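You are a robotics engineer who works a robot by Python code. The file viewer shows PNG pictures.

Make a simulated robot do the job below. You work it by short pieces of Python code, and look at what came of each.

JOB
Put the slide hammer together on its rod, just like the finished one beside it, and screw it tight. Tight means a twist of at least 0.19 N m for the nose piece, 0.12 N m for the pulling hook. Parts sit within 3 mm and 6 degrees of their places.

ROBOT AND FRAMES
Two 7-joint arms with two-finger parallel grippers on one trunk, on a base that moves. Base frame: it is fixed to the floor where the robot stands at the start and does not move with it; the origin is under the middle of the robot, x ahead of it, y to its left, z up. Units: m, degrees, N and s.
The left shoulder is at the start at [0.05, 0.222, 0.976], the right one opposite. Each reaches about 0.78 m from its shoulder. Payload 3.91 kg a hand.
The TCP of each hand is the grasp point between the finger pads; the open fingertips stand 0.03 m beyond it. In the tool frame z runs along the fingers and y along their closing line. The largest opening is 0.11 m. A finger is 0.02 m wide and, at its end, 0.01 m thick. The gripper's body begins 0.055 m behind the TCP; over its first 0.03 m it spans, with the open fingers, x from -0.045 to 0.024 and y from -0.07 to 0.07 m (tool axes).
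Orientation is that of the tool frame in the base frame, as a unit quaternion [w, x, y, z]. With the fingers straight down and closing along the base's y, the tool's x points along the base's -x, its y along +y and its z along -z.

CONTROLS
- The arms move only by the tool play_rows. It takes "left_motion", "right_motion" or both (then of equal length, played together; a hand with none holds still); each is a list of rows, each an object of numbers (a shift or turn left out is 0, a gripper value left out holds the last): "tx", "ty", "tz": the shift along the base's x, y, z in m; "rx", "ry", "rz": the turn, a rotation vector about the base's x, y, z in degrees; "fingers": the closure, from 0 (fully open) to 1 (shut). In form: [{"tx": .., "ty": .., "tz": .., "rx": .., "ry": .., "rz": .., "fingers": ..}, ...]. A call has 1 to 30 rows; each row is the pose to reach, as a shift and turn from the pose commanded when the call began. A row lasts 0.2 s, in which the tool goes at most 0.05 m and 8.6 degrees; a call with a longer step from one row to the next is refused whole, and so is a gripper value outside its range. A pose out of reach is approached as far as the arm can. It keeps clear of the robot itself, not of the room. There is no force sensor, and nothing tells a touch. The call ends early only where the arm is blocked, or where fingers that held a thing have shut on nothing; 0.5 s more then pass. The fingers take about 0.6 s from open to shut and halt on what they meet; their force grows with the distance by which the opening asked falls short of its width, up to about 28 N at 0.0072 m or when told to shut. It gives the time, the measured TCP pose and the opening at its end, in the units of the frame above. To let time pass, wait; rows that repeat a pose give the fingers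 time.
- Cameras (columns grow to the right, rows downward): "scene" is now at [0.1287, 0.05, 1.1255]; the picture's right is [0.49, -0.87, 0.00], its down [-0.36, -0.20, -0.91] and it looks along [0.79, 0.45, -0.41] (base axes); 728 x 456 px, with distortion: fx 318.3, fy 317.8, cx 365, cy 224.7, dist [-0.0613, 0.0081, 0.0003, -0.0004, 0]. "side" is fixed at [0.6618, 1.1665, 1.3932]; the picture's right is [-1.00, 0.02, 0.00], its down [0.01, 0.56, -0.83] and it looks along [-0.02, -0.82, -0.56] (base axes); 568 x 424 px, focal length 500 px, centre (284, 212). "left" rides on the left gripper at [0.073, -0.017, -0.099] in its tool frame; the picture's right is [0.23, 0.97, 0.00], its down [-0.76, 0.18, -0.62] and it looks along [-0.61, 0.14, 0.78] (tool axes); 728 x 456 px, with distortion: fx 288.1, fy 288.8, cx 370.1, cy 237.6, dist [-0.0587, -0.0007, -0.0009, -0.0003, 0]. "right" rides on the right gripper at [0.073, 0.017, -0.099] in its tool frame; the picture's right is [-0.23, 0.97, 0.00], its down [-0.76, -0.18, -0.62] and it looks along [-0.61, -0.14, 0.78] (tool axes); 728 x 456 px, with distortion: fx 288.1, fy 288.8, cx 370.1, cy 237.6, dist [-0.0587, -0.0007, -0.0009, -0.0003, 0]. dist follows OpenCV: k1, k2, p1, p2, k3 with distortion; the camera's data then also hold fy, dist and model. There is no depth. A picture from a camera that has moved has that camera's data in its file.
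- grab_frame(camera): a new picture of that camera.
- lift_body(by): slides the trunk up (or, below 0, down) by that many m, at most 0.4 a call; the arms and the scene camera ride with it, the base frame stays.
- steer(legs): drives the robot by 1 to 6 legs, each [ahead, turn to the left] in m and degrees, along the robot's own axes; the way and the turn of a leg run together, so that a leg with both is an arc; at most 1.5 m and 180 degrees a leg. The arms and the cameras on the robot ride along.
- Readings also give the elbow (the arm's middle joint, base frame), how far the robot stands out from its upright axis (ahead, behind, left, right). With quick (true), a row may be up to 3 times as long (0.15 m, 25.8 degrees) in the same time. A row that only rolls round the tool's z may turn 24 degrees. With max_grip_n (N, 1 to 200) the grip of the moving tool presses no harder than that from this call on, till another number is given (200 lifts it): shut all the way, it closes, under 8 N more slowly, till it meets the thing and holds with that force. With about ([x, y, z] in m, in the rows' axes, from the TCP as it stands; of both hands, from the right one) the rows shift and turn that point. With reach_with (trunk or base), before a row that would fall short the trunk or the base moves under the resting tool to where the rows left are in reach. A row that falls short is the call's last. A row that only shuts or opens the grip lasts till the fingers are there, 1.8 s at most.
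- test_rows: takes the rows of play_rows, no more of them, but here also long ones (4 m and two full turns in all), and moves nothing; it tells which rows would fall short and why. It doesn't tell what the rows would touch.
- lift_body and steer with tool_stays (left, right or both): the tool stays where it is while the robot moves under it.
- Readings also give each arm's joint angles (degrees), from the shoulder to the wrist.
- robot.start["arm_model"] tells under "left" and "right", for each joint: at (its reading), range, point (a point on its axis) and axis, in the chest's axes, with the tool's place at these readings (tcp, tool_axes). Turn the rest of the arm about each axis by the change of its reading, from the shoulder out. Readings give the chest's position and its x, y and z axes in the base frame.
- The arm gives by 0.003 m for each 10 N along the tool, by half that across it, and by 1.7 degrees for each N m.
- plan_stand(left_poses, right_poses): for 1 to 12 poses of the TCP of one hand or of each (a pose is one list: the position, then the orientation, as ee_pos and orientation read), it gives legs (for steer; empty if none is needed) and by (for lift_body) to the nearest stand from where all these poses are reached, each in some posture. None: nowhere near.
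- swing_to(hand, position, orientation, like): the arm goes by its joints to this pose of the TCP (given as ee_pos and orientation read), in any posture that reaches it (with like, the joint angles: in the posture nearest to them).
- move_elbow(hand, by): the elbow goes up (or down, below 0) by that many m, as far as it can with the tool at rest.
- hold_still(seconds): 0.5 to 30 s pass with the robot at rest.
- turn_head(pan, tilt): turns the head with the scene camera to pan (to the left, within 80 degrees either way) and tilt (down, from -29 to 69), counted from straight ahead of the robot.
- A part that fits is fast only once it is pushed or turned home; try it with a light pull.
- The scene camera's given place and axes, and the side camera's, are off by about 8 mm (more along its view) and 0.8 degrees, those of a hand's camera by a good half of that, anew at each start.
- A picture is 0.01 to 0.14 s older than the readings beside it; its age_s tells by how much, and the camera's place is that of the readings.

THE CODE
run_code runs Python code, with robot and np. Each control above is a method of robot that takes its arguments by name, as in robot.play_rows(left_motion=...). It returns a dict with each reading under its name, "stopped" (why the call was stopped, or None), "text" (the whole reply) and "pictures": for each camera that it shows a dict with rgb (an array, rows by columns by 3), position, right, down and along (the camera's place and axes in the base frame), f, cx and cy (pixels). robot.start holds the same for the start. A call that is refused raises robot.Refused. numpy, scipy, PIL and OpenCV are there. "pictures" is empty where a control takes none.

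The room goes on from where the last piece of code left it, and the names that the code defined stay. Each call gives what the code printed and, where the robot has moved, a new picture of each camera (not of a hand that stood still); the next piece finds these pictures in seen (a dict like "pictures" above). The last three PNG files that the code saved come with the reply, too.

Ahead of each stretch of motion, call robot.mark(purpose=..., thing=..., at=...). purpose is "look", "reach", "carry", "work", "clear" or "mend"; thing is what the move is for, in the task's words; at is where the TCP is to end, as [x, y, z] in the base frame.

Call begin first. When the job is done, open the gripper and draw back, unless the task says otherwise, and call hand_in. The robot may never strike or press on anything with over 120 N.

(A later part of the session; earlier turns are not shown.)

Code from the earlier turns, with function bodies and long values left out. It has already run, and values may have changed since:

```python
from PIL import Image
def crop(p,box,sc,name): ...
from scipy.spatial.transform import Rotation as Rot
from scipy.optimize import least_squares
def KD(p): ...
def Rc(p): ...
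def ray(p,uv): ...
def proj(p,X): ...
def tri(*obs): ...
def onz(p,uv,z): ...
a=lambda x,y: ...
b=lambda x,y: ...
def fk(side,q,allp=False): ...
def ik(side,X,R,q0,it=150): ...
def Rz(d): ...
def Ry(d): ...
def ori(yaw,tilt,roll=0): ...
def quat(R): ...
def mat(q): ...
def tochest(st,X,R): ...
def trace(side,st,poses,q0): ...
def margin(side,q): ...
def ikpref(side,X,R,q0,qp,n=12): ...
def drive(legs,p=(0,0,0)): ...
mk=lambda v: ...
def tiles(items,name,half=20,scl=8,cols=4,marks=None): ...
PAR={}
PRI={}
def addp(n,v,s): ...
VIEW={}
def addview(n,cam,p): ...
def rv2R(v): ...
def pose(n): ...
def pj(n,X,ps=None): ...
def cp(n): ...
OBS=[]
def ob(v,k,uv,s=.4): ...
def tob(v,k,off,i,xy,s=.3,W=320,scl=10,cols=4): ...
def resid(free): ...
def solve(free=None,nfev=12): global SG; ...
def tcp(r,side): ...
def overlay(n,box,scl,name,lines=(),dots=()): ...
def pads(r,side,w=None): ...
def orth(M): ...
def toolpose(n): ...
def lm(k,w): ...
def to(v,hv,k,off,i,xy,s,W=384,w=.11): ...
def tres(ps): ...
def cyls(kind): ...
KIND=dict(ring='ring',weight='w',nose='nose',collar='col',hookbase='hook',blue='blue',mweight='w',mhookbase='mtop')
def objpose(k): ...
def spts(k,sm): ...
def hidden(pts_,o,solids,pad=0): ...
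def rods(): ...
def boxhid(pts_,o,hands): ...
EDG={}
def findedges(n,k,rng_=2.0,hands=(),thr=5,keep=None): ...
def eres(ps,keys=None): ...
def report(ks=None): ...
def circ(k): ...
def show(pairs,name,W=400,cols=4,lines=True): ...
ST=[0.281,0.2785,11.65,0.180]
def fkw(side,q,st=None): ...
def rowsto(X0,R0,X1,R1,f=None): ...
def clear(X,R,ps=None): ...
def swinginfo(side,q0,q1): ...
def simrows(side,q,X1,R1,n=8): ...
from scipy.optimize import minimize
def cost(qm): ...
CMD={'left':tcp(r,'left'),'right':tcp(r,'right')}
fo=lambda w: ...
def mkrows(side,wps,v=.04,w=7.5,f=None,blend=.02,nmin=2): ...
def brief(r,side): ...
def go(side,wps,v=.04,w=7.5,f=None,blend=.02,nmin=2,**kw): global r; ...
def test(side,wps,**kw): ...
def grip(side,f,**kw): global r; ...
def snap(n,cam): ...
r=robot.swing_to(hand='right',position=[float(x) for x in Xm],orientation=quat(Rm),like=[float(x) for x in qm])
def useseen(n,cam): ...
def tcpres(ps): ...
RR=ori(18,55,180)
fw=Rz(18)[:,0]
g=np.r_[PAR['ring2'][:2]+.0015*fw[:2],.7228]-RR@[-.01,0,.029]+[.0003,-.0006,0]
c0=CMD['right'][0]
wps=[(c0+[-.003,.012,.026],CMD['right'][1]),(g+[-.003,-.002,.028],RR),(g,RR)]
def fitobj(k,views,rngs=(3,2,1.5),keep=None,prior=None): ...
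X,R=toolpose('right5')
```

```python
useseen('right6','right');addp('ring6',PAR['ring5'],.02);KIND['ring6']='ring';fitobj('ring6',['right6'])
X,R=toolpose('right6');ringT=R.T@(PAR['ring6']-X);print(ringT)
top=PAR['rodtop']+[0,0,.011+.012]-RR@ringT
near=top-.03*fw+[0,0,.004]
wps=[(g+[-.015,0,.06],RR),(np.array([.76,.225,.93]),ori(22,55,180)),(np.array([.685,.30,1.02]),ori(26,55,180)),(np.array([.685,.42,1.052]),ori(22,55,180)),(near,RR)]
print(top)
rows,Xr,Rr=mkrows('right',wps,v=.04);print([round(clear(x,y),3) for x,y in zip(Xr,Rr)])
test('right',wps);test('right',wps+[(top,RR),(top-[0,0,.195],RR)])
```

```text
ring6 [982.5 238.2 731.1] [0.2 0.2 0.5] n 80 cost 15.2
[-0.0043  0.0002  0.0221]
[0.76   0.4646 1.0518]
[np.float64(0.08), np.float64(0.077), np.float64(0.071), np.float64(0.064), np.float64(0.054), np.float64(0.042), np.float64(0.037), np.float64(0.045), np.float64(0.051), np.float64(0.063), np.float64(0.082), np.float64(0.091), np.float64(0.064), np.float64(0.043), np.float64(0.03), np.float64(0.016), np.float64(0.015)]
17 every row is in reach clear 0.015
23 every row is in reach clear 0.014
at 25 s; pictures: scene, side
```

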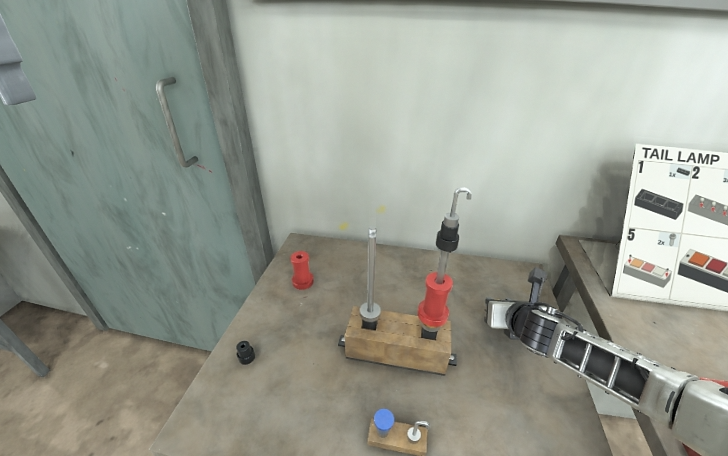

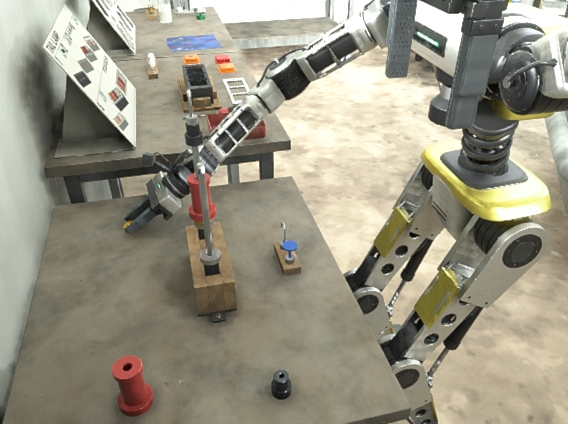

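```python
robot.mark(purpose="carry",thing="yellow ring",at=[float(x) for x in top-[0,0,.193]])
go('right',wps)
```

```text
right t 29.1 stop None pos [0.7317 0.4543 1.0561] err mm [ 0.3 -1.   0.3] deg [ 0.2  -0.23  0.12] open 0.0328 q [77.2, 2.2, -76.7, 103.1, 23.7, -99.9, -101.6] chest z 1.1531
["right joints allow a turn about the tool's z of: [150.0, -120.0]"]
at 29 s; pictures: scene, right, side
```

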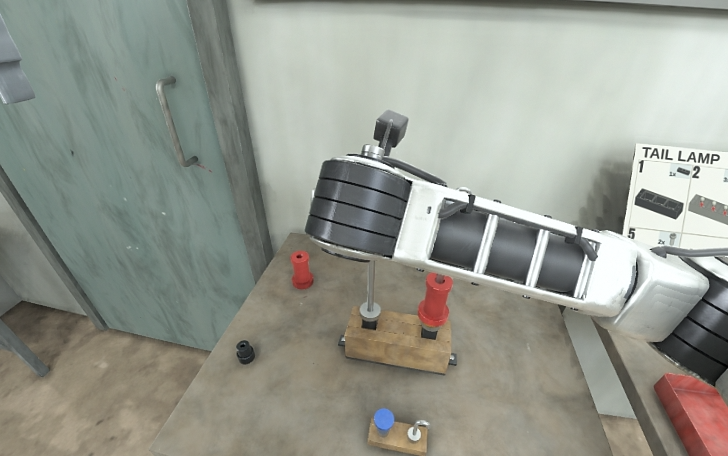

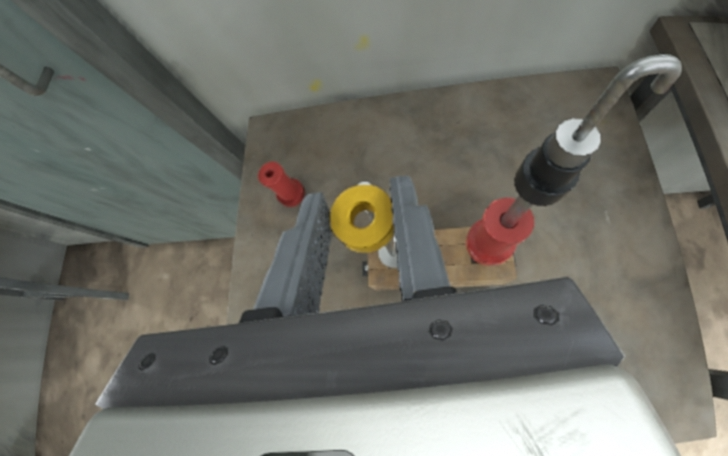

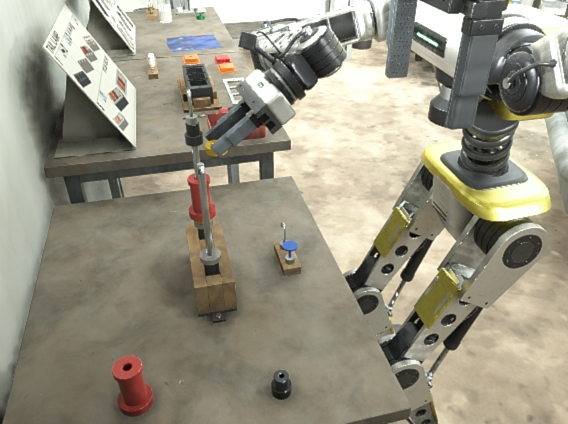

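```python
for n in PAR:
    if n.startswith('v_'):PRI[n][1][:3]=.0008
def addview(n,cam,p):
    VIEW[n]=dict(cam=cam,p=p,R=Rc(p),o=np.array(p['position'],float),img=p['rgb'].astype(float))
    if cam!='side': addp('v_'+n,np.zeros(6),[.0008]*3+[np.radians(.08)]*3)
useseen('right7','right');useseen('side7','side')
for k in('ring5','ring6'):
    PAR.pop(k);EDG.pop(('right'+k[-1],k))
findedges('right5','ring2',3)
X,R=toolpose('right7');addp('ring7',X+R@ringT,.02);KIND['ring7']='ring'
for it_ in range(3):
    for k in('ring7','mhookbase','mweight','weight'):findedges('right7',k,[4,2.5,2][it_])
    findedges('side7','ring7',1.5);findedges('right5','ring2',2)
    print(solve(nfev=15))
report(['ring7','rodtop','collar','mhookbase','cam_right','cam_side','v_right7','dring','dnose','dhook','dw','pad'])
X,R=toolpose('right7');print(X,CMD['right'][0],R.T@(PAR['ring7']-X))
show([('right7',k) for k in('ring7','mhookbase','mweight')]+[('side7','ring7')],'a.png')
def ringat(c,r_):t=np.linspace(0,2*np.pi,30);return c+np.c_[r_*np.cos(t),r_*np.sin(t),0*t]
RODL=lambda:[ringat(PAR['rodtop'],.005),ringat(PAR['rodtop']-[0,0,.012],.005),np.linspace(PAR['rodtop'],PAR['collar'],10)]
overlay('right7',(320,165,410,280),9,'b.png',RODL()+circ('collar'))
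overlay('side7',(180,130,240,190),15,'c.png',RODL()+circ('ring7'))
```

```text
(np.float64(648.2318338228816), 2711)
(np.float64(455.2365134257085), 2704)
(np.float64(420.58948765356695), 2695)
ring7 [ 748.5  459.4 1041.2] [0.5 0.4 0.7]
rodtop [ 774.8  469.2 1012.2] [0.6 0.5 0.8]
collar [774.5 469.8 831.4] [0.5 0.4 0.8]
mhookbase [ 797.8  362.4 1047. ] [0.5 0.3 0.7]
cam_right [ 5.2 -4.2 -2.1 -7.8  3.9 -7.6] [0.2 0.5 0.7 1.  0.9 0.9]
cam_side [ 0.9 -2.7  2.  -0.4  1.6  5.2] [1.  1.2 1.  1.  1.1 0.9]
v_right7 [-0.5  0.7  0.2 -0.2 -0.5  0.7] [0.4 0.5 0.4 1.2 1.1 1.1]
dring [16.8 11.3  6.5] [0.1 0.2 0. ]
dnose [15.4 17.4 11.7 37.2  3.4] [0.1 0.3 0.1 0.2 0.2]
dhook [ 9.9 12.1] [0.  0.2]
dw [25.5 13.2 17.3 20.8  8.5 81.2  6.1] [0.1 0.4 0.1 0.1 0.5 0.3 0.2]
pad [ 9.8  0.8 28.8] [0.1 0.2 0.7]
[0.7329 0.4548 1.0567] [0.7314 0.4553 1.0558] [-0.0035  0.0005  0.0222]
at 29 s; pictures: a.png, b.png, c.png
```

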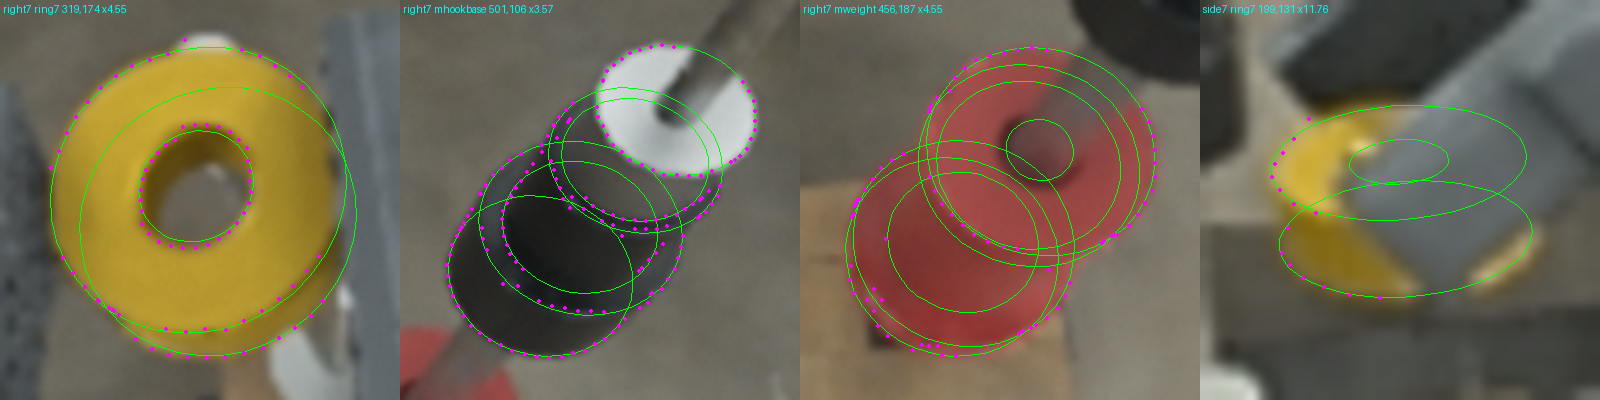

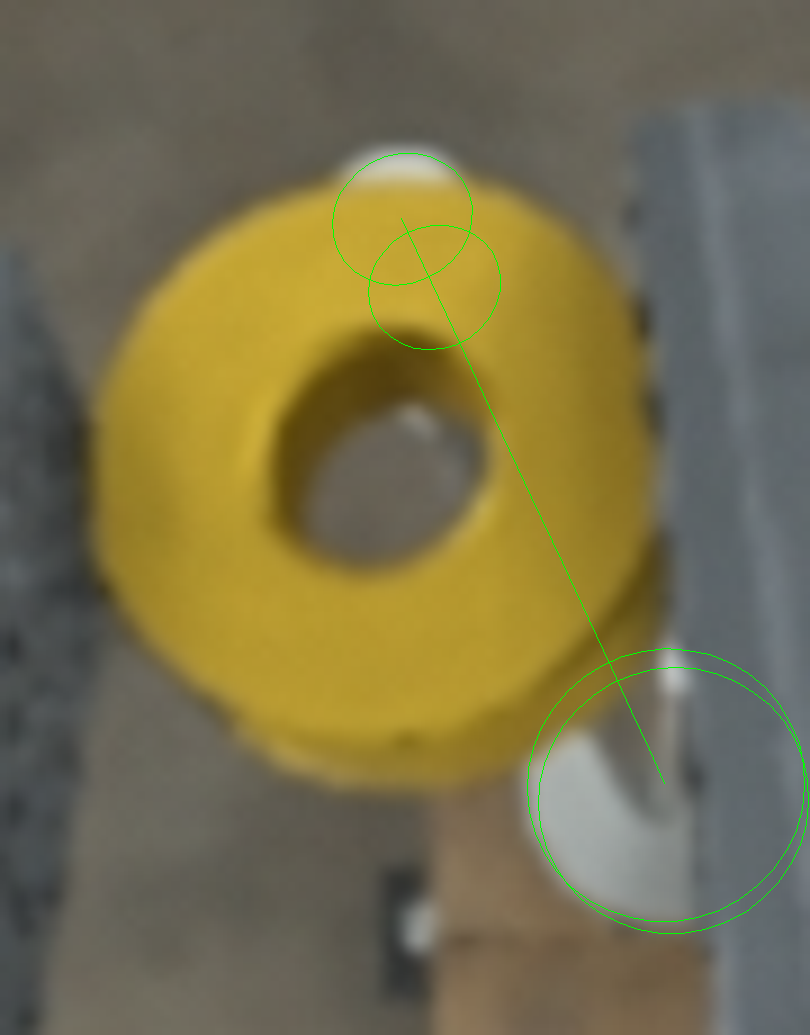

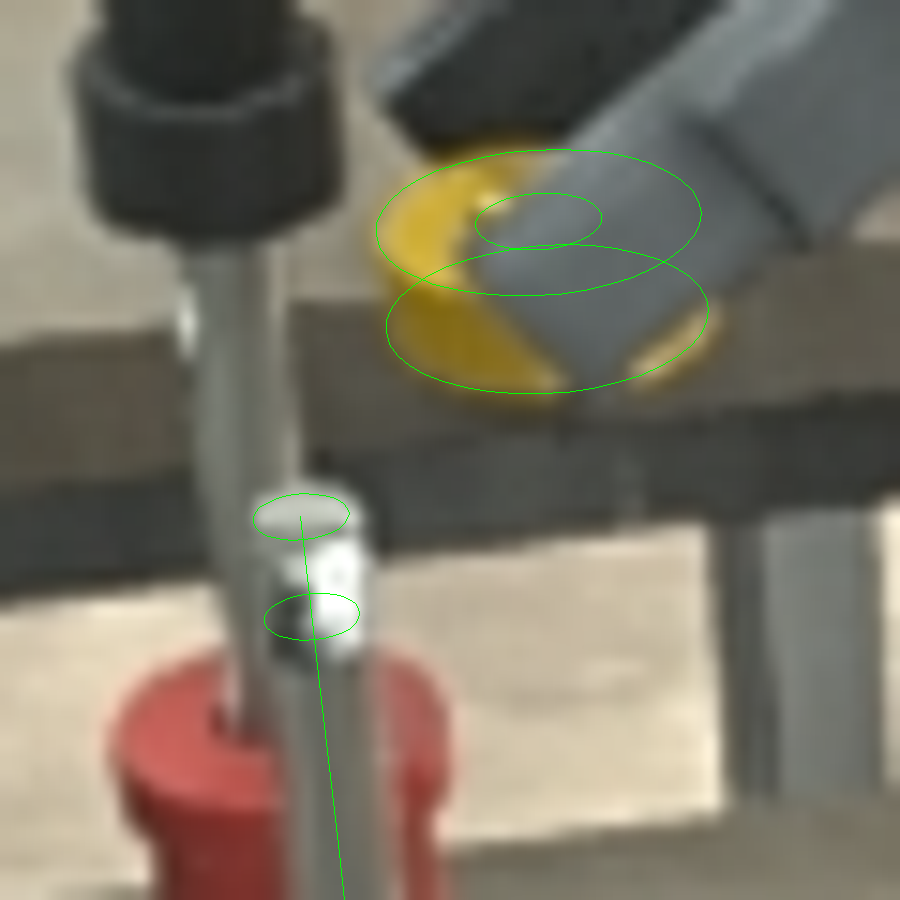

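```python
c0=CMD['right'][0].copy();top=c0+[.0258,.0101,-.013]
go('right',[(top+[-.004,-.0015,.008],RR),(top,RR)],v=.015,blend=.003)
```

```text
right t 30.4 stop None pos [0.7574 0.4652 1.0431] err mm [ 0.2 -0.2  0.3] deg [ 0.2  -0.23  0.12] open 0.0328 q [76.6, 1.9, -77.7, 97.1, 22.7, -94.2, -103.1] chest z 1.1531
["right joints allow a turn about the tool's z of: [160.0, -110.0]"]
at 30 s; pictures: scene, right, side
```

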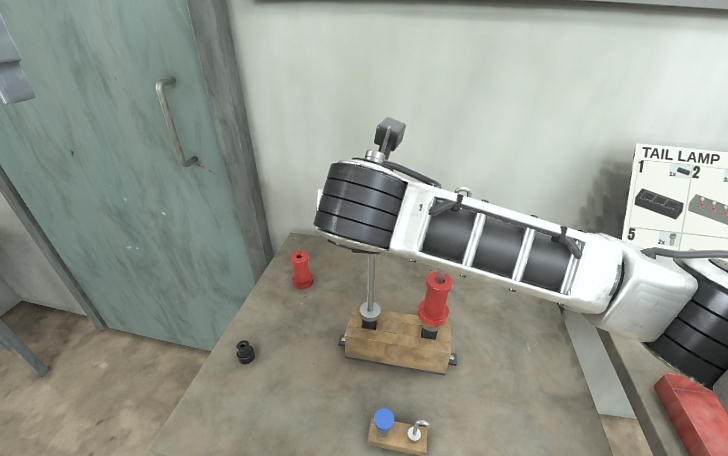

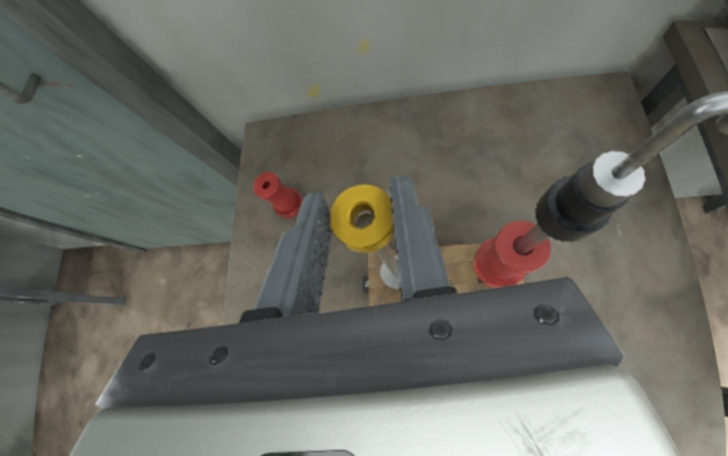

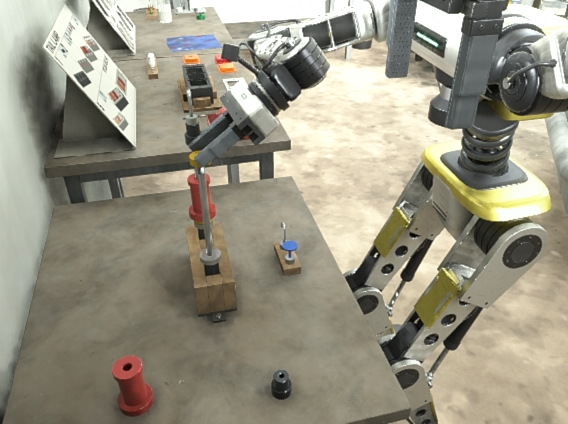

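```python
useseen('right8','right');useseen('side8','side')
addp('drod',[.0055,.014],.001)
_cy=cyls
def cyls(kind):
    if kind=='rod':d=PAR['drod'];return [(d[0],0,-d[1],0)]
    return _cy(kind)
KIND['rodtop']='rod'
addp('ring8',PAR['ring7']+top-c0,.02);KIND['ring8']='ring'
for it_ in range(2):
    for k in('ring8','mhookbase','mweight','weight'):findedges('right8',k,[4,2][it_])
    findedges('side8','ring8',1.5)
    print(solve(['ring8','v_right8'],nfev=15))
report(['ring8','v_right8']);X,R=toolpose('right8');print(X,CMD['right'][0],R.T@(PAR['ring8']-X))
overlay('right8',(320,175,410,270),10,'b.png',circ('rodtop')+circ('ring8')+[ringat(PAR['ring8']-[0,0,.0113],.0065)])
overlay('side8',(175,135,235,195),15,'c.png',circ('rodtop')+circ('ring8'))
```

```text
(np.float64(691.0677959327162), 2974)
(np.float64(499.95496918245846), 2955)
ring8 [ 773.6  468.5 1027.1] [0.2 0.2 0.3]
v_right8 [-0.1  0.3  0.3  1.5 -0.8 -0.1] [0.2 0.2 0.2 0.7 0.7 0.9]
[0.7581 0.4638 1.0429] [0.7572 0.4654 1.0428] [-0.0037  0.0004  0.0223]
at 30 s; pictures: b.png, c.png
```

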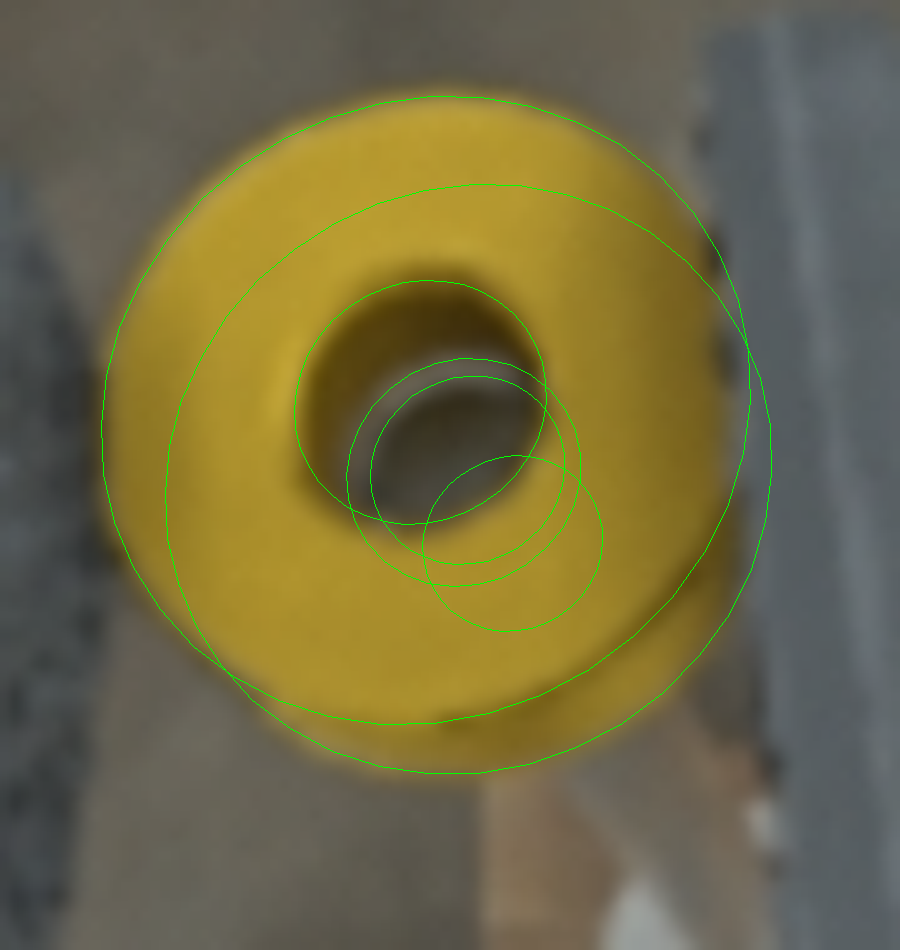

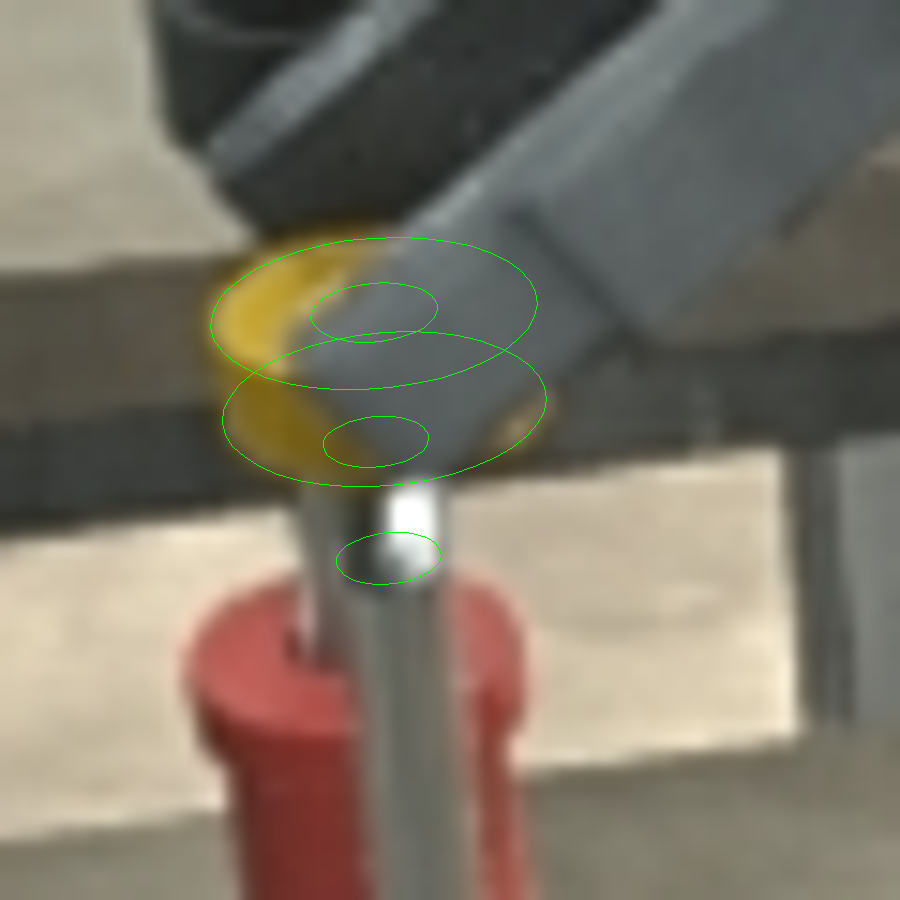

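```python
def ymask(im):
    im=im.astype(int);return (im[...,0]-im[...,2]>55)&(im[...,1]-im[...,2]>45)&(im[...,2]<75)
def ycent(im):
    m=ymask(im[170:265,322:400]);ys,xs=np.nonzero(m);return np.array([xs.mean(),ys.mean(),ys.min(),m.sum()])
c0=CMD['right'][0].copy();a0=ycent(seen['right']['rgb'])
go('right',[(c0+[.0004,.0003,-.002],RR),(c0+[.0004,.0003,-.022],RR)],v=.007,blend=0)
snap('right9','right');a1=ycent(VIEW['right9']['p']['rgb']);print(a0,a1)
crop(VIEW['right9']['p'],(300,160,430,280),6,'a.png')
if r['stopped'] is None and np.abs(a1-a0)[:3].max()<2.5 and r['right_opening']>.031:
    go('right',[(c0+[.0004,.0006,-.183],RR)],v=.02)
```

```text
right t 31.7 stop None pos [0.7581 0.465  1.0196] err mm [ 0.5 -0.7 -1.2] deg [ 0.1  -0.24  0.07] open 0.0328 q [74.6, 2.3, -79.8, 96.7, 20.6, -92.4, -101.7] chest z 1.1531
["right joints allow a turn about the tool's z of: [170.0, -110.0]"]
[  40.1163   47.8207   14.     3062.    ] [  40.7209   49.0128   14.     2737.    ]
right t 34.2 stop None pos [0.7583 0.4653 0.8597] err mm [ 0.7 -0.7 -0.1] deg [ 0.1  -0.24  0.07] open 0.0328 q [60.7, 2.0, -92.8, 85.2, 5.4, -77.8, -91.4] chest z 1.1531
["right joints allow a turn about the tool's z of: [140.0, -130.0]"]
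at 34 s; pictures: scene, right, side, a.png
```

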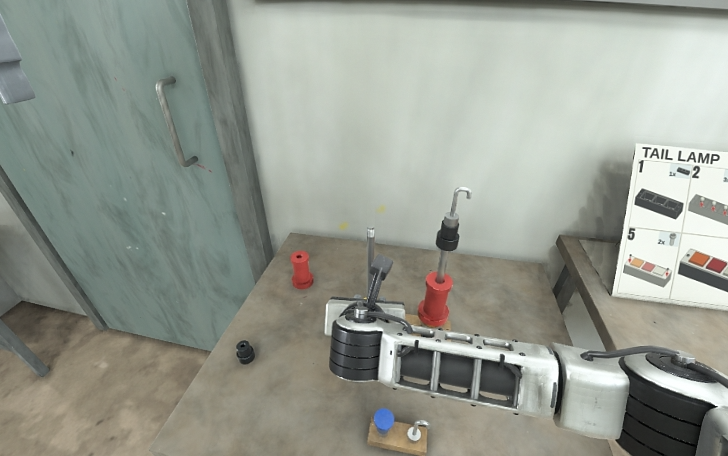

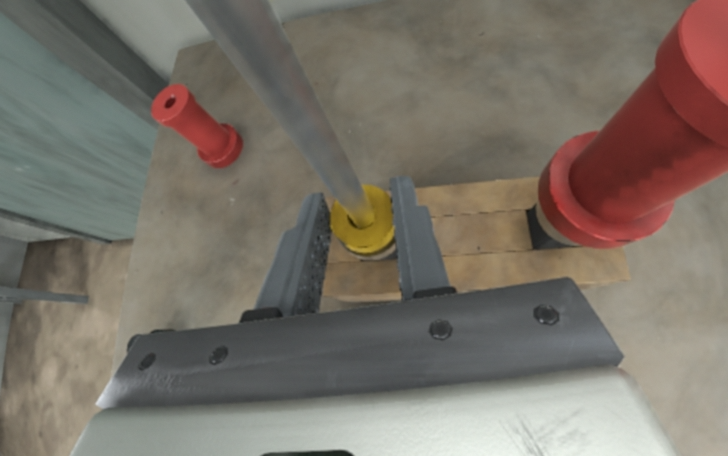

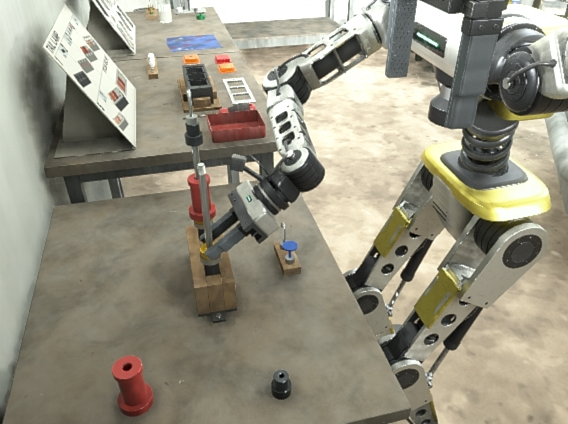

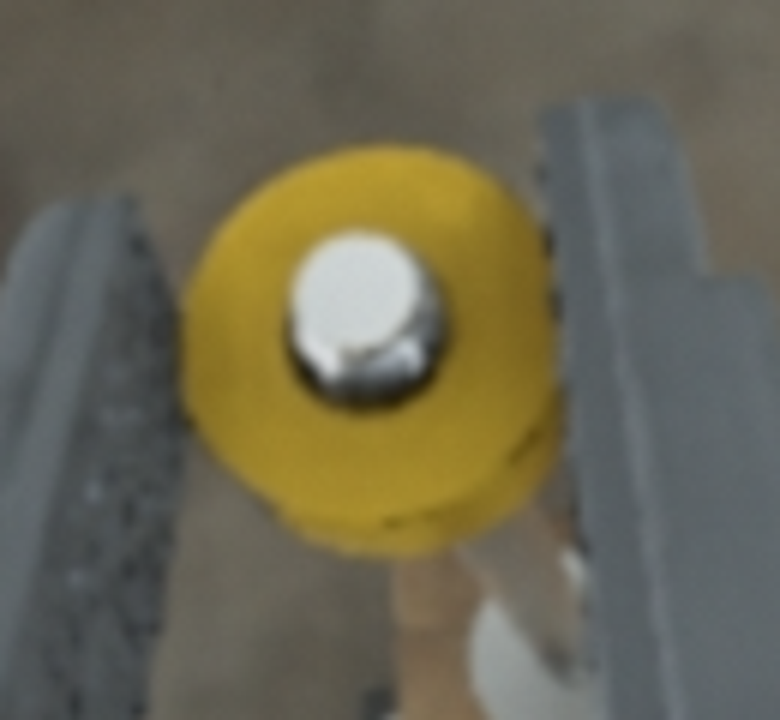

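```python
useseen('right10','right');useseen('side10','side');useseen('scene10','scene')
c0=CMD['right'][0].copy()
wps=[(c0-.065*fw+[0,0,.015],RR),(np.array([.675,.31,.89]),RR),(np.array([.73,.13,.89]),RR)]
robot.mark(purpose="clear",thing="yellow ring",at=[.73,.13,.89])
if test('right',wps):
    grip('right',fo(.056));go('right',wps)
q0=np.array(r['left_joint angles'])
RW=ori(10,60,180);wT=np.array([0,0,.012])
gW=PAR['weight']-[0,0,.034]-RW@wT;preW=gW-.06*Rz(10)[:,0]+[0,0,.025]
qW,e=ikpref('left',*tochest(ST,preW,RW),[45,40,-60,75,5,-35,-115],[45,40,-60,75,5,-35,-115],4);print(gW,preW,qW,e,swinginfo('left',q0,qW))
for s_ in np.linspace(0,1,9):
    X,R,ps=fkw('left',q0+s_*(qW-q0));print(round(s_,2),X,R[:,2].round(2),ps[5].round(2),ps[3].round(2))
```

```text
12 every row is in reach clear 0.016
right t 34.7 stop None pos [0.7581 0.4653 0.8594] err mm [ 0.5 -0.7 -0.4] deg [ 0.1  -0.24  0.07] open 0.0559 q [60.7, 2.0, -92.9, 85.2, 5.4, -77.8, -91.4] chest z 1.1531
["right joints allow a turn about the tool's z of: [140.0, -130.0]"]
right t 37.5 stop None pos [0.7294 0.1299 0.8907] err mm [-0.6 -0.1  0.7] deg [ 0.2  -0.23  0.12] open 0.0559 q [61.0, 72.5, -99.0, 135.8, -3.5, -58.0, -89.3] chest z 1.1531
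["right joints allow a turn about the tool's z of: [360.0, -100.0]"]
[0.866  0.6873 0.7747] [0.8069 0.6769 0.7997] [  36.009    44.9945  -59.2368   82.6073   -1.0938  -31.5359 -111.1275] 2.973624122706868e-06 (np.float64(0.847309952175575), np.float64(0.10336678715155267), np.float64(0.2887544388269902))
0.0 [0.5255 0.7458 1.256 ] [ 0. -0. -1.] [0.53 0.75 1.45] [0.26 0.74 1.34]
0.12 [0.5311 0.8385 1.1981] [ 0.12  0.09 -0.99] [0.51 0.82 1.39] [0.24 0.77 1.3 ]
0.25 [0.5332 0.9128 1.1256] [ 0.17  0.21 -0.96] [0.5  0.87 1.31] [0.23 0.79 1.24]
0.38 [0.5423 0.9603 1.0453] [ 0.19  0.33 -0.93] [0.51 0.9  1.22] [0.24 0.8  1.19]
0.5 [0.5675 0.9767 0.9661] [ 0.23  0.43 -0.87] [0.52 0.9  1.13] [0.25 0.8  1.14]
0.62 [0.6134 0.9588 0.8964] [ 0.32  0.49 -0.81] [0.55 0.86 1.05] [0.27 0.8  1.09]
0.75 [0.6774 0.9035 0.8429] [ 0.49  0.49 -0.72] [0.59 0.81 0.98] [0.3  0.78 1.04]
0.88 [0.7482 0.8087 0.8102] [ 0.68  0.38 -0.62] [0.62 0.74 0.93] [0.34 0.76 1.01]
1.0 [0.8069 0.6769 0.7997] [ 0.85  0.15 -0.5 ] [0.64 0.65 0.89] [0.38 0.73 0.98]
at 38 s; pictures: scene, right, side
```

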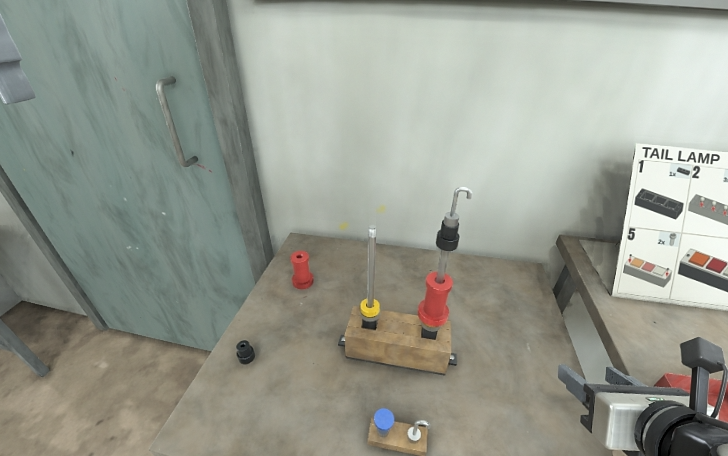

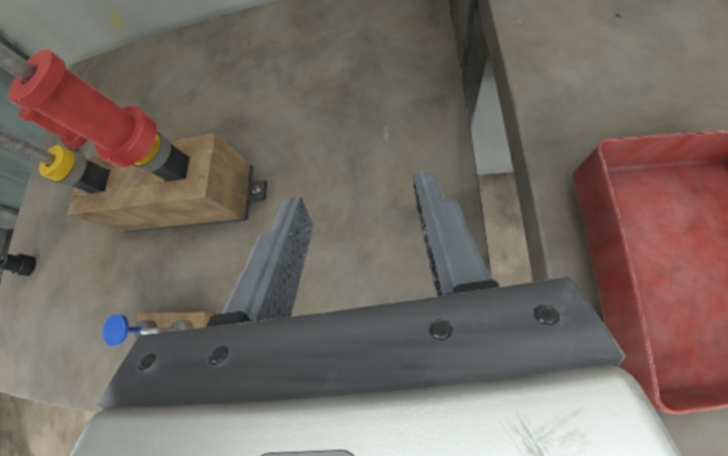

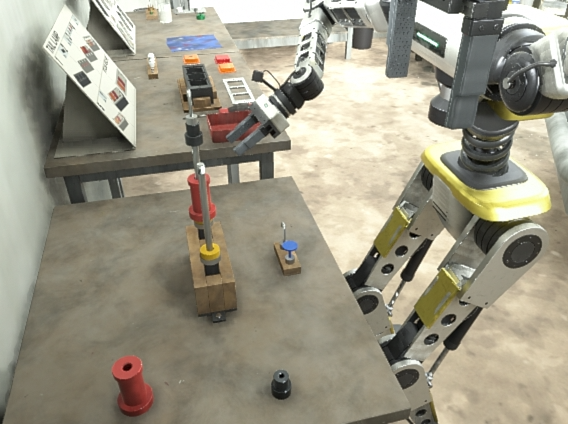

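```python
useseen('right11','right');useseen('side11','side');useseen('scene11','scene')
ST[3]=.1778
def cost(qm):
    L,c,dv=swinginfo('left',q0,qm);X,R,ps=fkw('left',qm)
    return L+np.linalg.norm(X-preW)+.08*Rot.from_matrix(R@RW.T).magnitude()+10*max(0,.095-c)+10*max(0,dv-.15)
s=minimize(cost,[55,70,-55,110,35,-65,-100],method='Powell',bounds=[(35,100),(20,82),(-100,-40),(60,128),(-20,100),(-105,-25),(-145,-40)],options=dict(maxfev=900,xtol=1))
qm=s.x;Xm,Rm,ps=fkw('left',qm);Rm=orth(Rm);print(qm.round(0),Xm,Rm[:,2],swinginfo('left',q0,qm),np.linalg.norm(Xm-preW),np.degrees(Rot.from_matrix(Rm@RW.T).magnitude()))
for s_ in np.linspace(0,1,7):
    X,R,ps=fkw('left',q0+s_*(qm-q0));print(round(s_,2),X,R[:,2].round(2),ps[5].round(2),ps[3].round(2))
q=qm
for X,R in [(preW,RW),(gW,RW),(np.array([.764,.467,1.08]),RW),(np.array([.764,.467,.89]),RW),(np.array([.70,.467,.9]),RW),(np.array([.654,.677,.77]),ori(10,0,180)),(np.array([.7745,.469,1.06]),ori(10,0,180))]:
    q,e=simrows('left',q,X,R);print(q.round(0),round(e,4))
```

```text
[  36.   82.  -40.  112.   72.  -44. -145.] [0.6876 0.7311 0.9752] [ 0.712  -0.0697 -0.6987] (np.float64(0.41833874784126523), np.float64(0.17505997344937746), np.float64(0.11649094149068316)) 0.21900623882007245 22.01719714985821
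0.0 [0.5255 0.7458 1.2538] [ 0. -0. -1.] [0.53 0.75 1.44] [0.26 0.74 1.34]
0.17 [0.5344 0.7977 1.2025] [ 0.12  0.04 -0.99] [0.51 0.79 1.39] [0.24 0.76 1.31]
0.33 [0.5485 0.8331 1.146 ] [ 0.23  0.08 -0.97] [0.5  0.82 1.33] [0.23 0.77 1.27]
0.5 [0.5718 0.8467 1.0891] [ 0.34  0.1  -0.93] [0.51 0.83 1.27] [0.22 0.79 1.23]
0.67 [0.6055 0.8351 1.0379] [ 0.46  0.1  -0.88] [0.52 0.82 1.21] [0.23 0.8  1.19]
0.83 [0.6465 0.7965 0.9983] [ 0.59  0.04 -0.81] [0.53 0.79 1.15] [0.25 0.8  1.15]
1.0 [0.6876 0.7311 0.9752] [ 0.71 -0.07 -0.7 ] [0.55 0.74 1.11] [0.27 0.8  1.12]
[  28.   40.  -44.   83.    3.  -32. -127.] 0.0
[  38.   30.  -49.   60.    7.  -22. -132.] 0.0002
[  55.   21.  -47.  121.   11. -100. -129.] 0.0002
[  34.   27.  -59.  111.   -9.  -74. -116.] 0.0
[  28.   32.  -60.  125.  -13.  -82. -115.] 0.0001
[  37.   49.  -50.   88.   58.  -85. -153.] 0.0001
[  84.   15.  -60.   71.   74. -115. -130.] 0.0
at 38 s; pictures: none, as the robot has not moved
```

```python
qm,e=ikpref('left',*tochest(ST,Xm,Rm),qm,[45,85,-58,112,65,-44,-128],6);print(qm,e,swinginfo('left',q0,qm))
robot.mark(purpose="reach",thing="red sliding weight",at=[float(x) for x in gW])
r=robot.swing_to(hand='left',position=[float(x) for x in Xm],orientation=quat(Rm),like=[float(x) for x in qm]);CMD['left']=(Xm,Rm);brief(r,'left')
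snap('left12','left')
if r['stopped'] is None and test('left',[(preW,RW)]):
    go('left',[(preW,RW)],f=fo(.075))
Image.fromarray(VIEW['left12']['p']['rgb']).save('a.png')
```

```text
[  46.636    83.2237  -52.3751  112.016    72.7431  -41.9093 -143.8833] 5.511700614198299e-06 (np.float64(0.4320107875625859), np.float64(0.17505699065850525), np.float64(0.12599604996390829))
left t 41.2 stop None pos [0.6873 0.7314 0.9755] err mm [-0.3  0.3  0.3] deg [ 0.14 -0.38 -0.24] open 0.1096 q [42.0, 82.8, -47.9, 111.9, 72.3, -41.8, -144.4] chest z 1.1549
7 every row is in reach clear 0.103
left t 43.2 stop None pos [0.8079 0.6757 0.8003] err mm [ 1.  -1.2  0.6] deg [-0.2   0.11 -0.04] open 0.075 q [32.0, 42.8, -51.9, 82.4, 1.8, -31.6, -119.2] chest z 1.1545
["left joints allow a turn about the tool's z of: [130.0, -190.0]"]
at 43 s; pictures: scene, left, side, a.png
```

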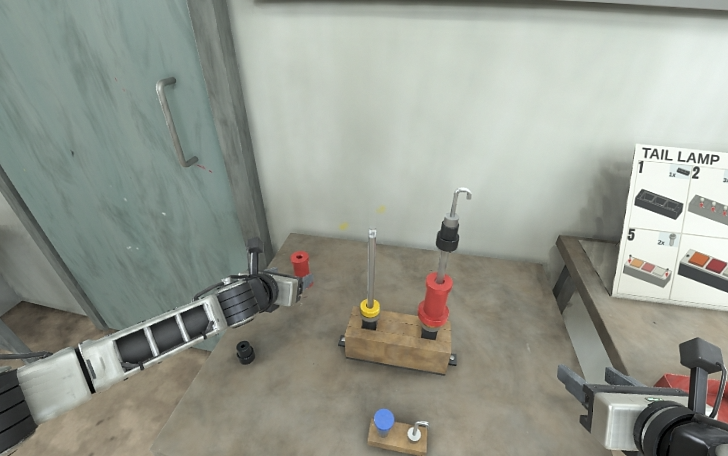

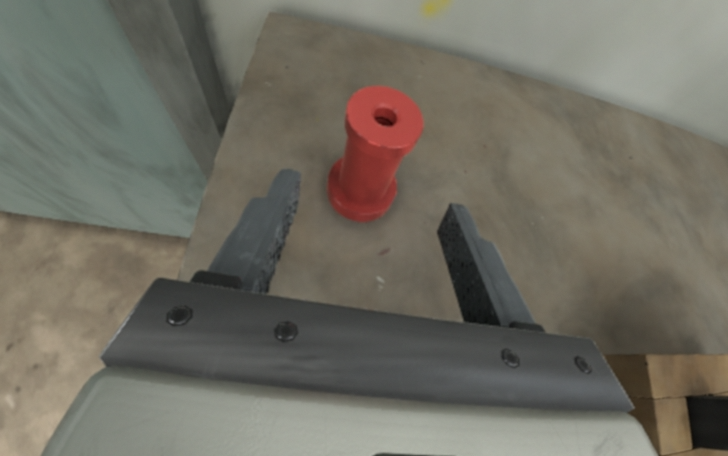

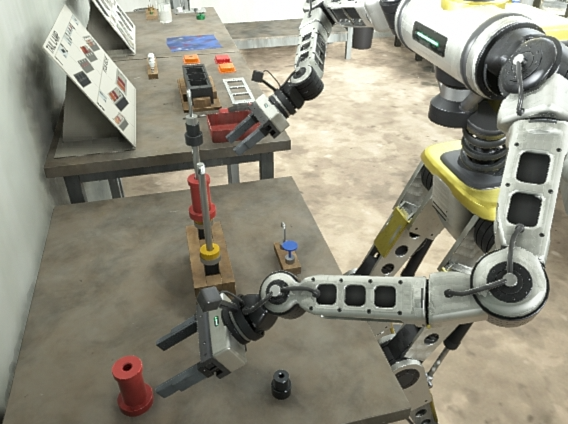

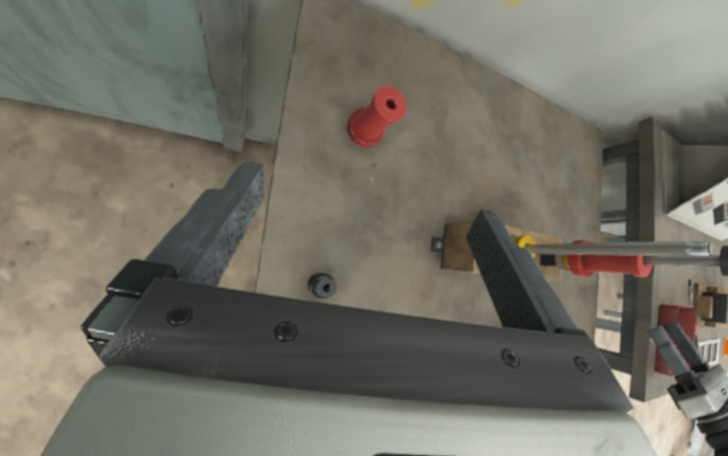

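```python
useseen('left13','left');useseen('side13','side')
addp('ringF',PAR['collar']+[0,0,.0115],.01);KIND['ringF']='ring'
toponly=lambda sm,Pw:sm[:,1]==0
X,R=toolpose('right9');addp('ring9',X+R@ringT,.02);KIND['ring9']='ring'
for it_ in range(3):
    rg_=[4,2.5,2][it_]
    findedges('left13','weight',rg_)
    for k in('weight','nose'):findedges('left12',k,min(rg_,2.5))
    for k in('mhookbase','mweight','weight'):findedges('right9',k,rg_);findedges('right8',k,2)
    findedges('right9','rodtop',rg_,keep=toponly)
    for k in('mweight','weight'):findedges('right10',k,rg_)
    print(solve([n for n in PAR if n not in('ring9','ringF')],nfev=12))
report(['weight','nose','rodtop','collar','mhookbase','cam_right','cam_left','v_left13','v_left12','dring','drod','dnose','dhook','dw','pad'])
X,R=toolpose('left13');print(X,CMD['left'][0])
show([('left13','weight'),('left12','weight'),('left12','nose'),('left12','rodtop'),('right9','rodtop'),('scene11','rodtop'),('scene1','rodtop'),('side11','rodtop')],'a.png')
```

```text
(np.float64(1016.4801150112476), 4104)
(np.float64(721.3258841082628), 4119)
(np.float64(682.3041082763746), 4129)
weight [876.2 689.5 801.7] [0.5 0.3 0.6]
nose [653.5 677.5 758.1] [0.5 0.3 0.7]
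rodtop [ 775.   469.4 1011.6] [0.6 0.4 0.7]
collar [774.6 469.9 830.7] [0.5 0.3 0.6]
mhookbase [ 798.2  362.6 1046.5] [0.4 0.3 0.5]
cam_right [ 5.1 -4.2 -1.8 -7.6  4.  -7.8] [0.2 0.4 0.6 0.8 0.7 0.8]
cam_left [-3.  -3.9 -1.7  1.7  3.4  2.3] [0.2 0.4 0.6 1.2 1.  0.9]
v_left13 [-0.   0.8  0.2 -0.7 -1.2  0.4] [0.4 0.4 0.4 1.3 1.3 1.4]
v_left12 [ 0.6  0.3 -0.4 -0.2  1.4  0.2] [0.5 0.5 0.5 1.2 1.4 1.1]
dring [16.8 11.4  6.5] [0.  0.2 0. ]
drod [ 5.5 14. ] [1. 1.]
dnose [15.5 17.4 11.7 37.2  3.4] [0.  0.2 0.  0.2 0.2]
dhook [ 9.9 12.1] [0.  0.1]
dw [25.6 13.1 17.6 20.8  9.  80.9  6.2] [0.1 0.2 0.1 0.  0.1 0.2 0.1]
pad [ 9.8  0.7 28.9] [0.1 0.2 0.6]
[0.8083 0.6756 0.8005] [0.8069 0.6769 0.7997]
at 43 s; pictures: a.png
```

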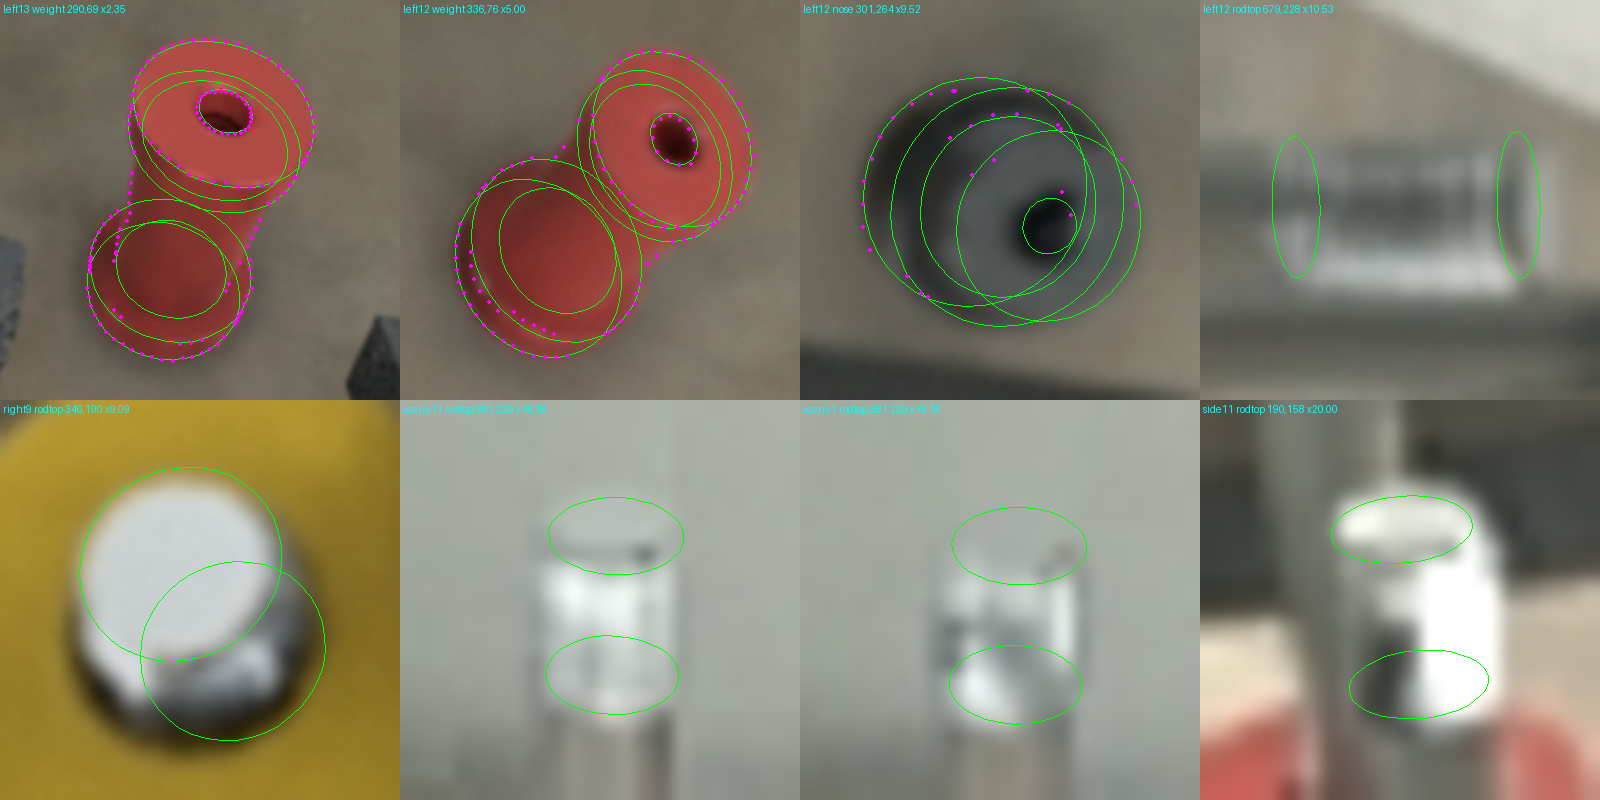

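```python
OBS[:]=[o_ for o_ in OBS if not(o_[1]=='rodtop' and o_[0] in('side0','scene0'))]
ob('right9','rodtop',(359.6,208.7),.3);ob('left12','rodtop',(710.8,248.4),.5);ob('side11','rodtop',(200.4,164.1),.25)
solve(['rodtop']);report(['rodtop'])
gW=PAR['weight']-[0,0,.035]-RW@wT+[-.0008,.0008,-.0005]
def rcent(im):
    im=im.astype(int);m=(im[...,0]-im[...,1]>45)&(im[...,0]>1.7*im[...,1]);m[:,:280]=0;m[:,470:]=0;ys,xs=np.nonzero(m);return np.array([xs.mean(),ys.mean(),ys.min(),m.sum()])
robot.mark(purpose="reach",thing="red sliding weight",at=[float(x) for x in gW])
go('left',[(gW,RW)],v=.025)
snap('left14','left');cc=rcent(VIEW['left14']['p']['rgb']);ex=pj('left14',PAR['weight']-[0,0,.028])[0];print(cc,ex)
if np.abs(cc[:2]-ex).max()<10: grip('left',1,max_grip_n=200)
show([('left14','weight')],'a.png',W=600)
```

```text
rodtop [ 774.5  469.3 1012.2] [0.1 0.1 0.2]
left t 44.7 stop None pos [0.864  0.6878 0.7728] err mm [-1.2 -0.7  0.6] deg [-0.2   0.11 -0.04] open 0.075 q [41.4, 32.1, -56.5, 58.7, 4.6, -20.9, -122.9] chest z 1.1545
["left joints allow a turn about the tool's z of: [140.0, -280.0]"]
[  382.9242   206.4786   136.     11997.    ] [378.5421 217.857 ]
at 45 s; pictures: scene, left, side, a.png
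```

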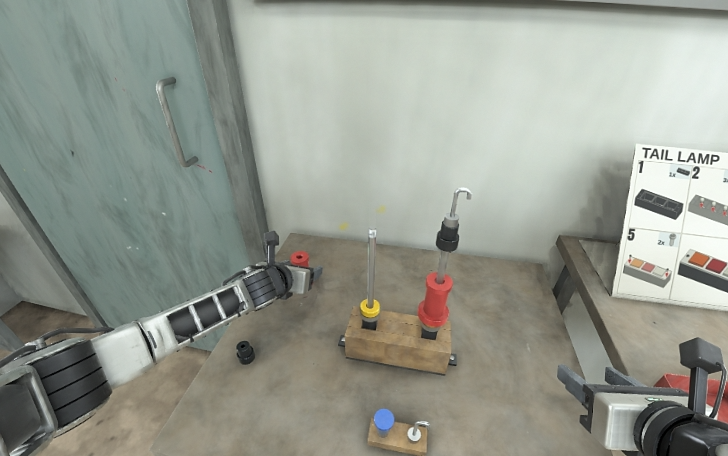

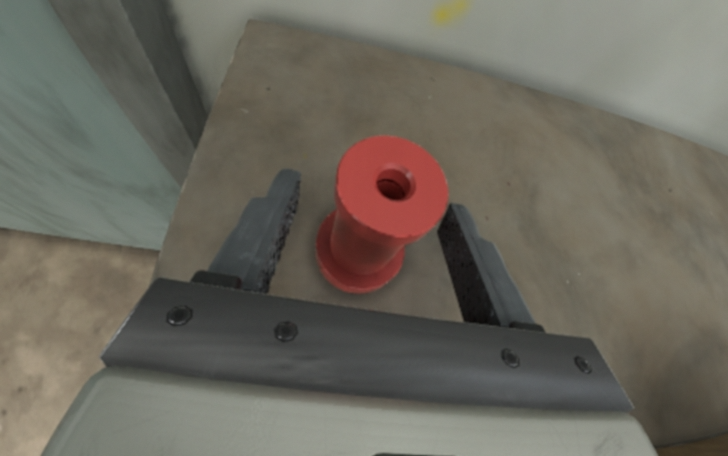

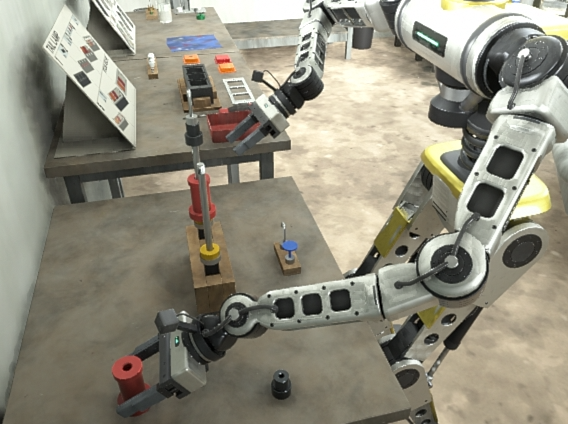

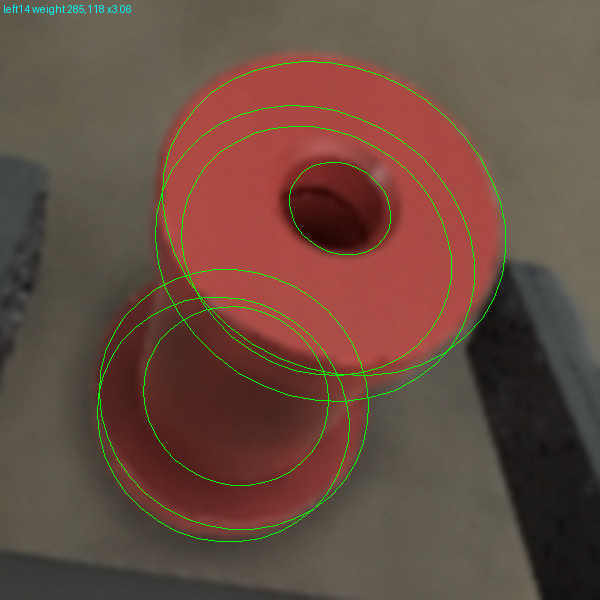

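```python
grip('left',1,max_grip_n=200)
snap('left15','left')
topW=gW+(PAR['rodtop']+[0,0,.081+.010]-PAR['weight'])
wps=[(gW+[-.003,-.005,.07],RW),(topW+[.022,.085,-.01],RW),(topW+[.004,.02,.016],RW),(topW,RW)]
if .031<r['left_opening']<.037 and test('left',wps+[(topW-[0,0,.18],RW)],v=.035,blend=.012):
    robot.mark(purpose="carry",thing="red sliding weight",at=[float(x) for x in topW-[0,0,.18]])
    go('left',wps,v=.035,blend=.012)
```

```text
left t 45.5 stop None pos [0.8641 0.6878 0.7723] err mm [-1.1 -0.7  0.1] deg [ 0.09 -0.22 -0.03] open 0.0355 q [40.9, 31.8, -55.7, 58.6, 3.2, -20.6, -122.4] chest z 1.1545
["left joints allow a turn about the tool's z of: [140.0, -280.0]"]
20 every row is in reach clear 0.016
left t 48.7 stop None pos [0.7641 0.4673 1.0718] err mm [ 0.6 -1.  -1.9] deg [-0.    0.18  0.07] open 0.0355 q [64.0, 28.5, -59.3, 120.9, 18.5, -96.3, -116.5] chest z 1.1553
["left joints allow a turn about the tool's z of: [120.0, -190.0]"]
at 49 s; pictures: scene, left, side
```

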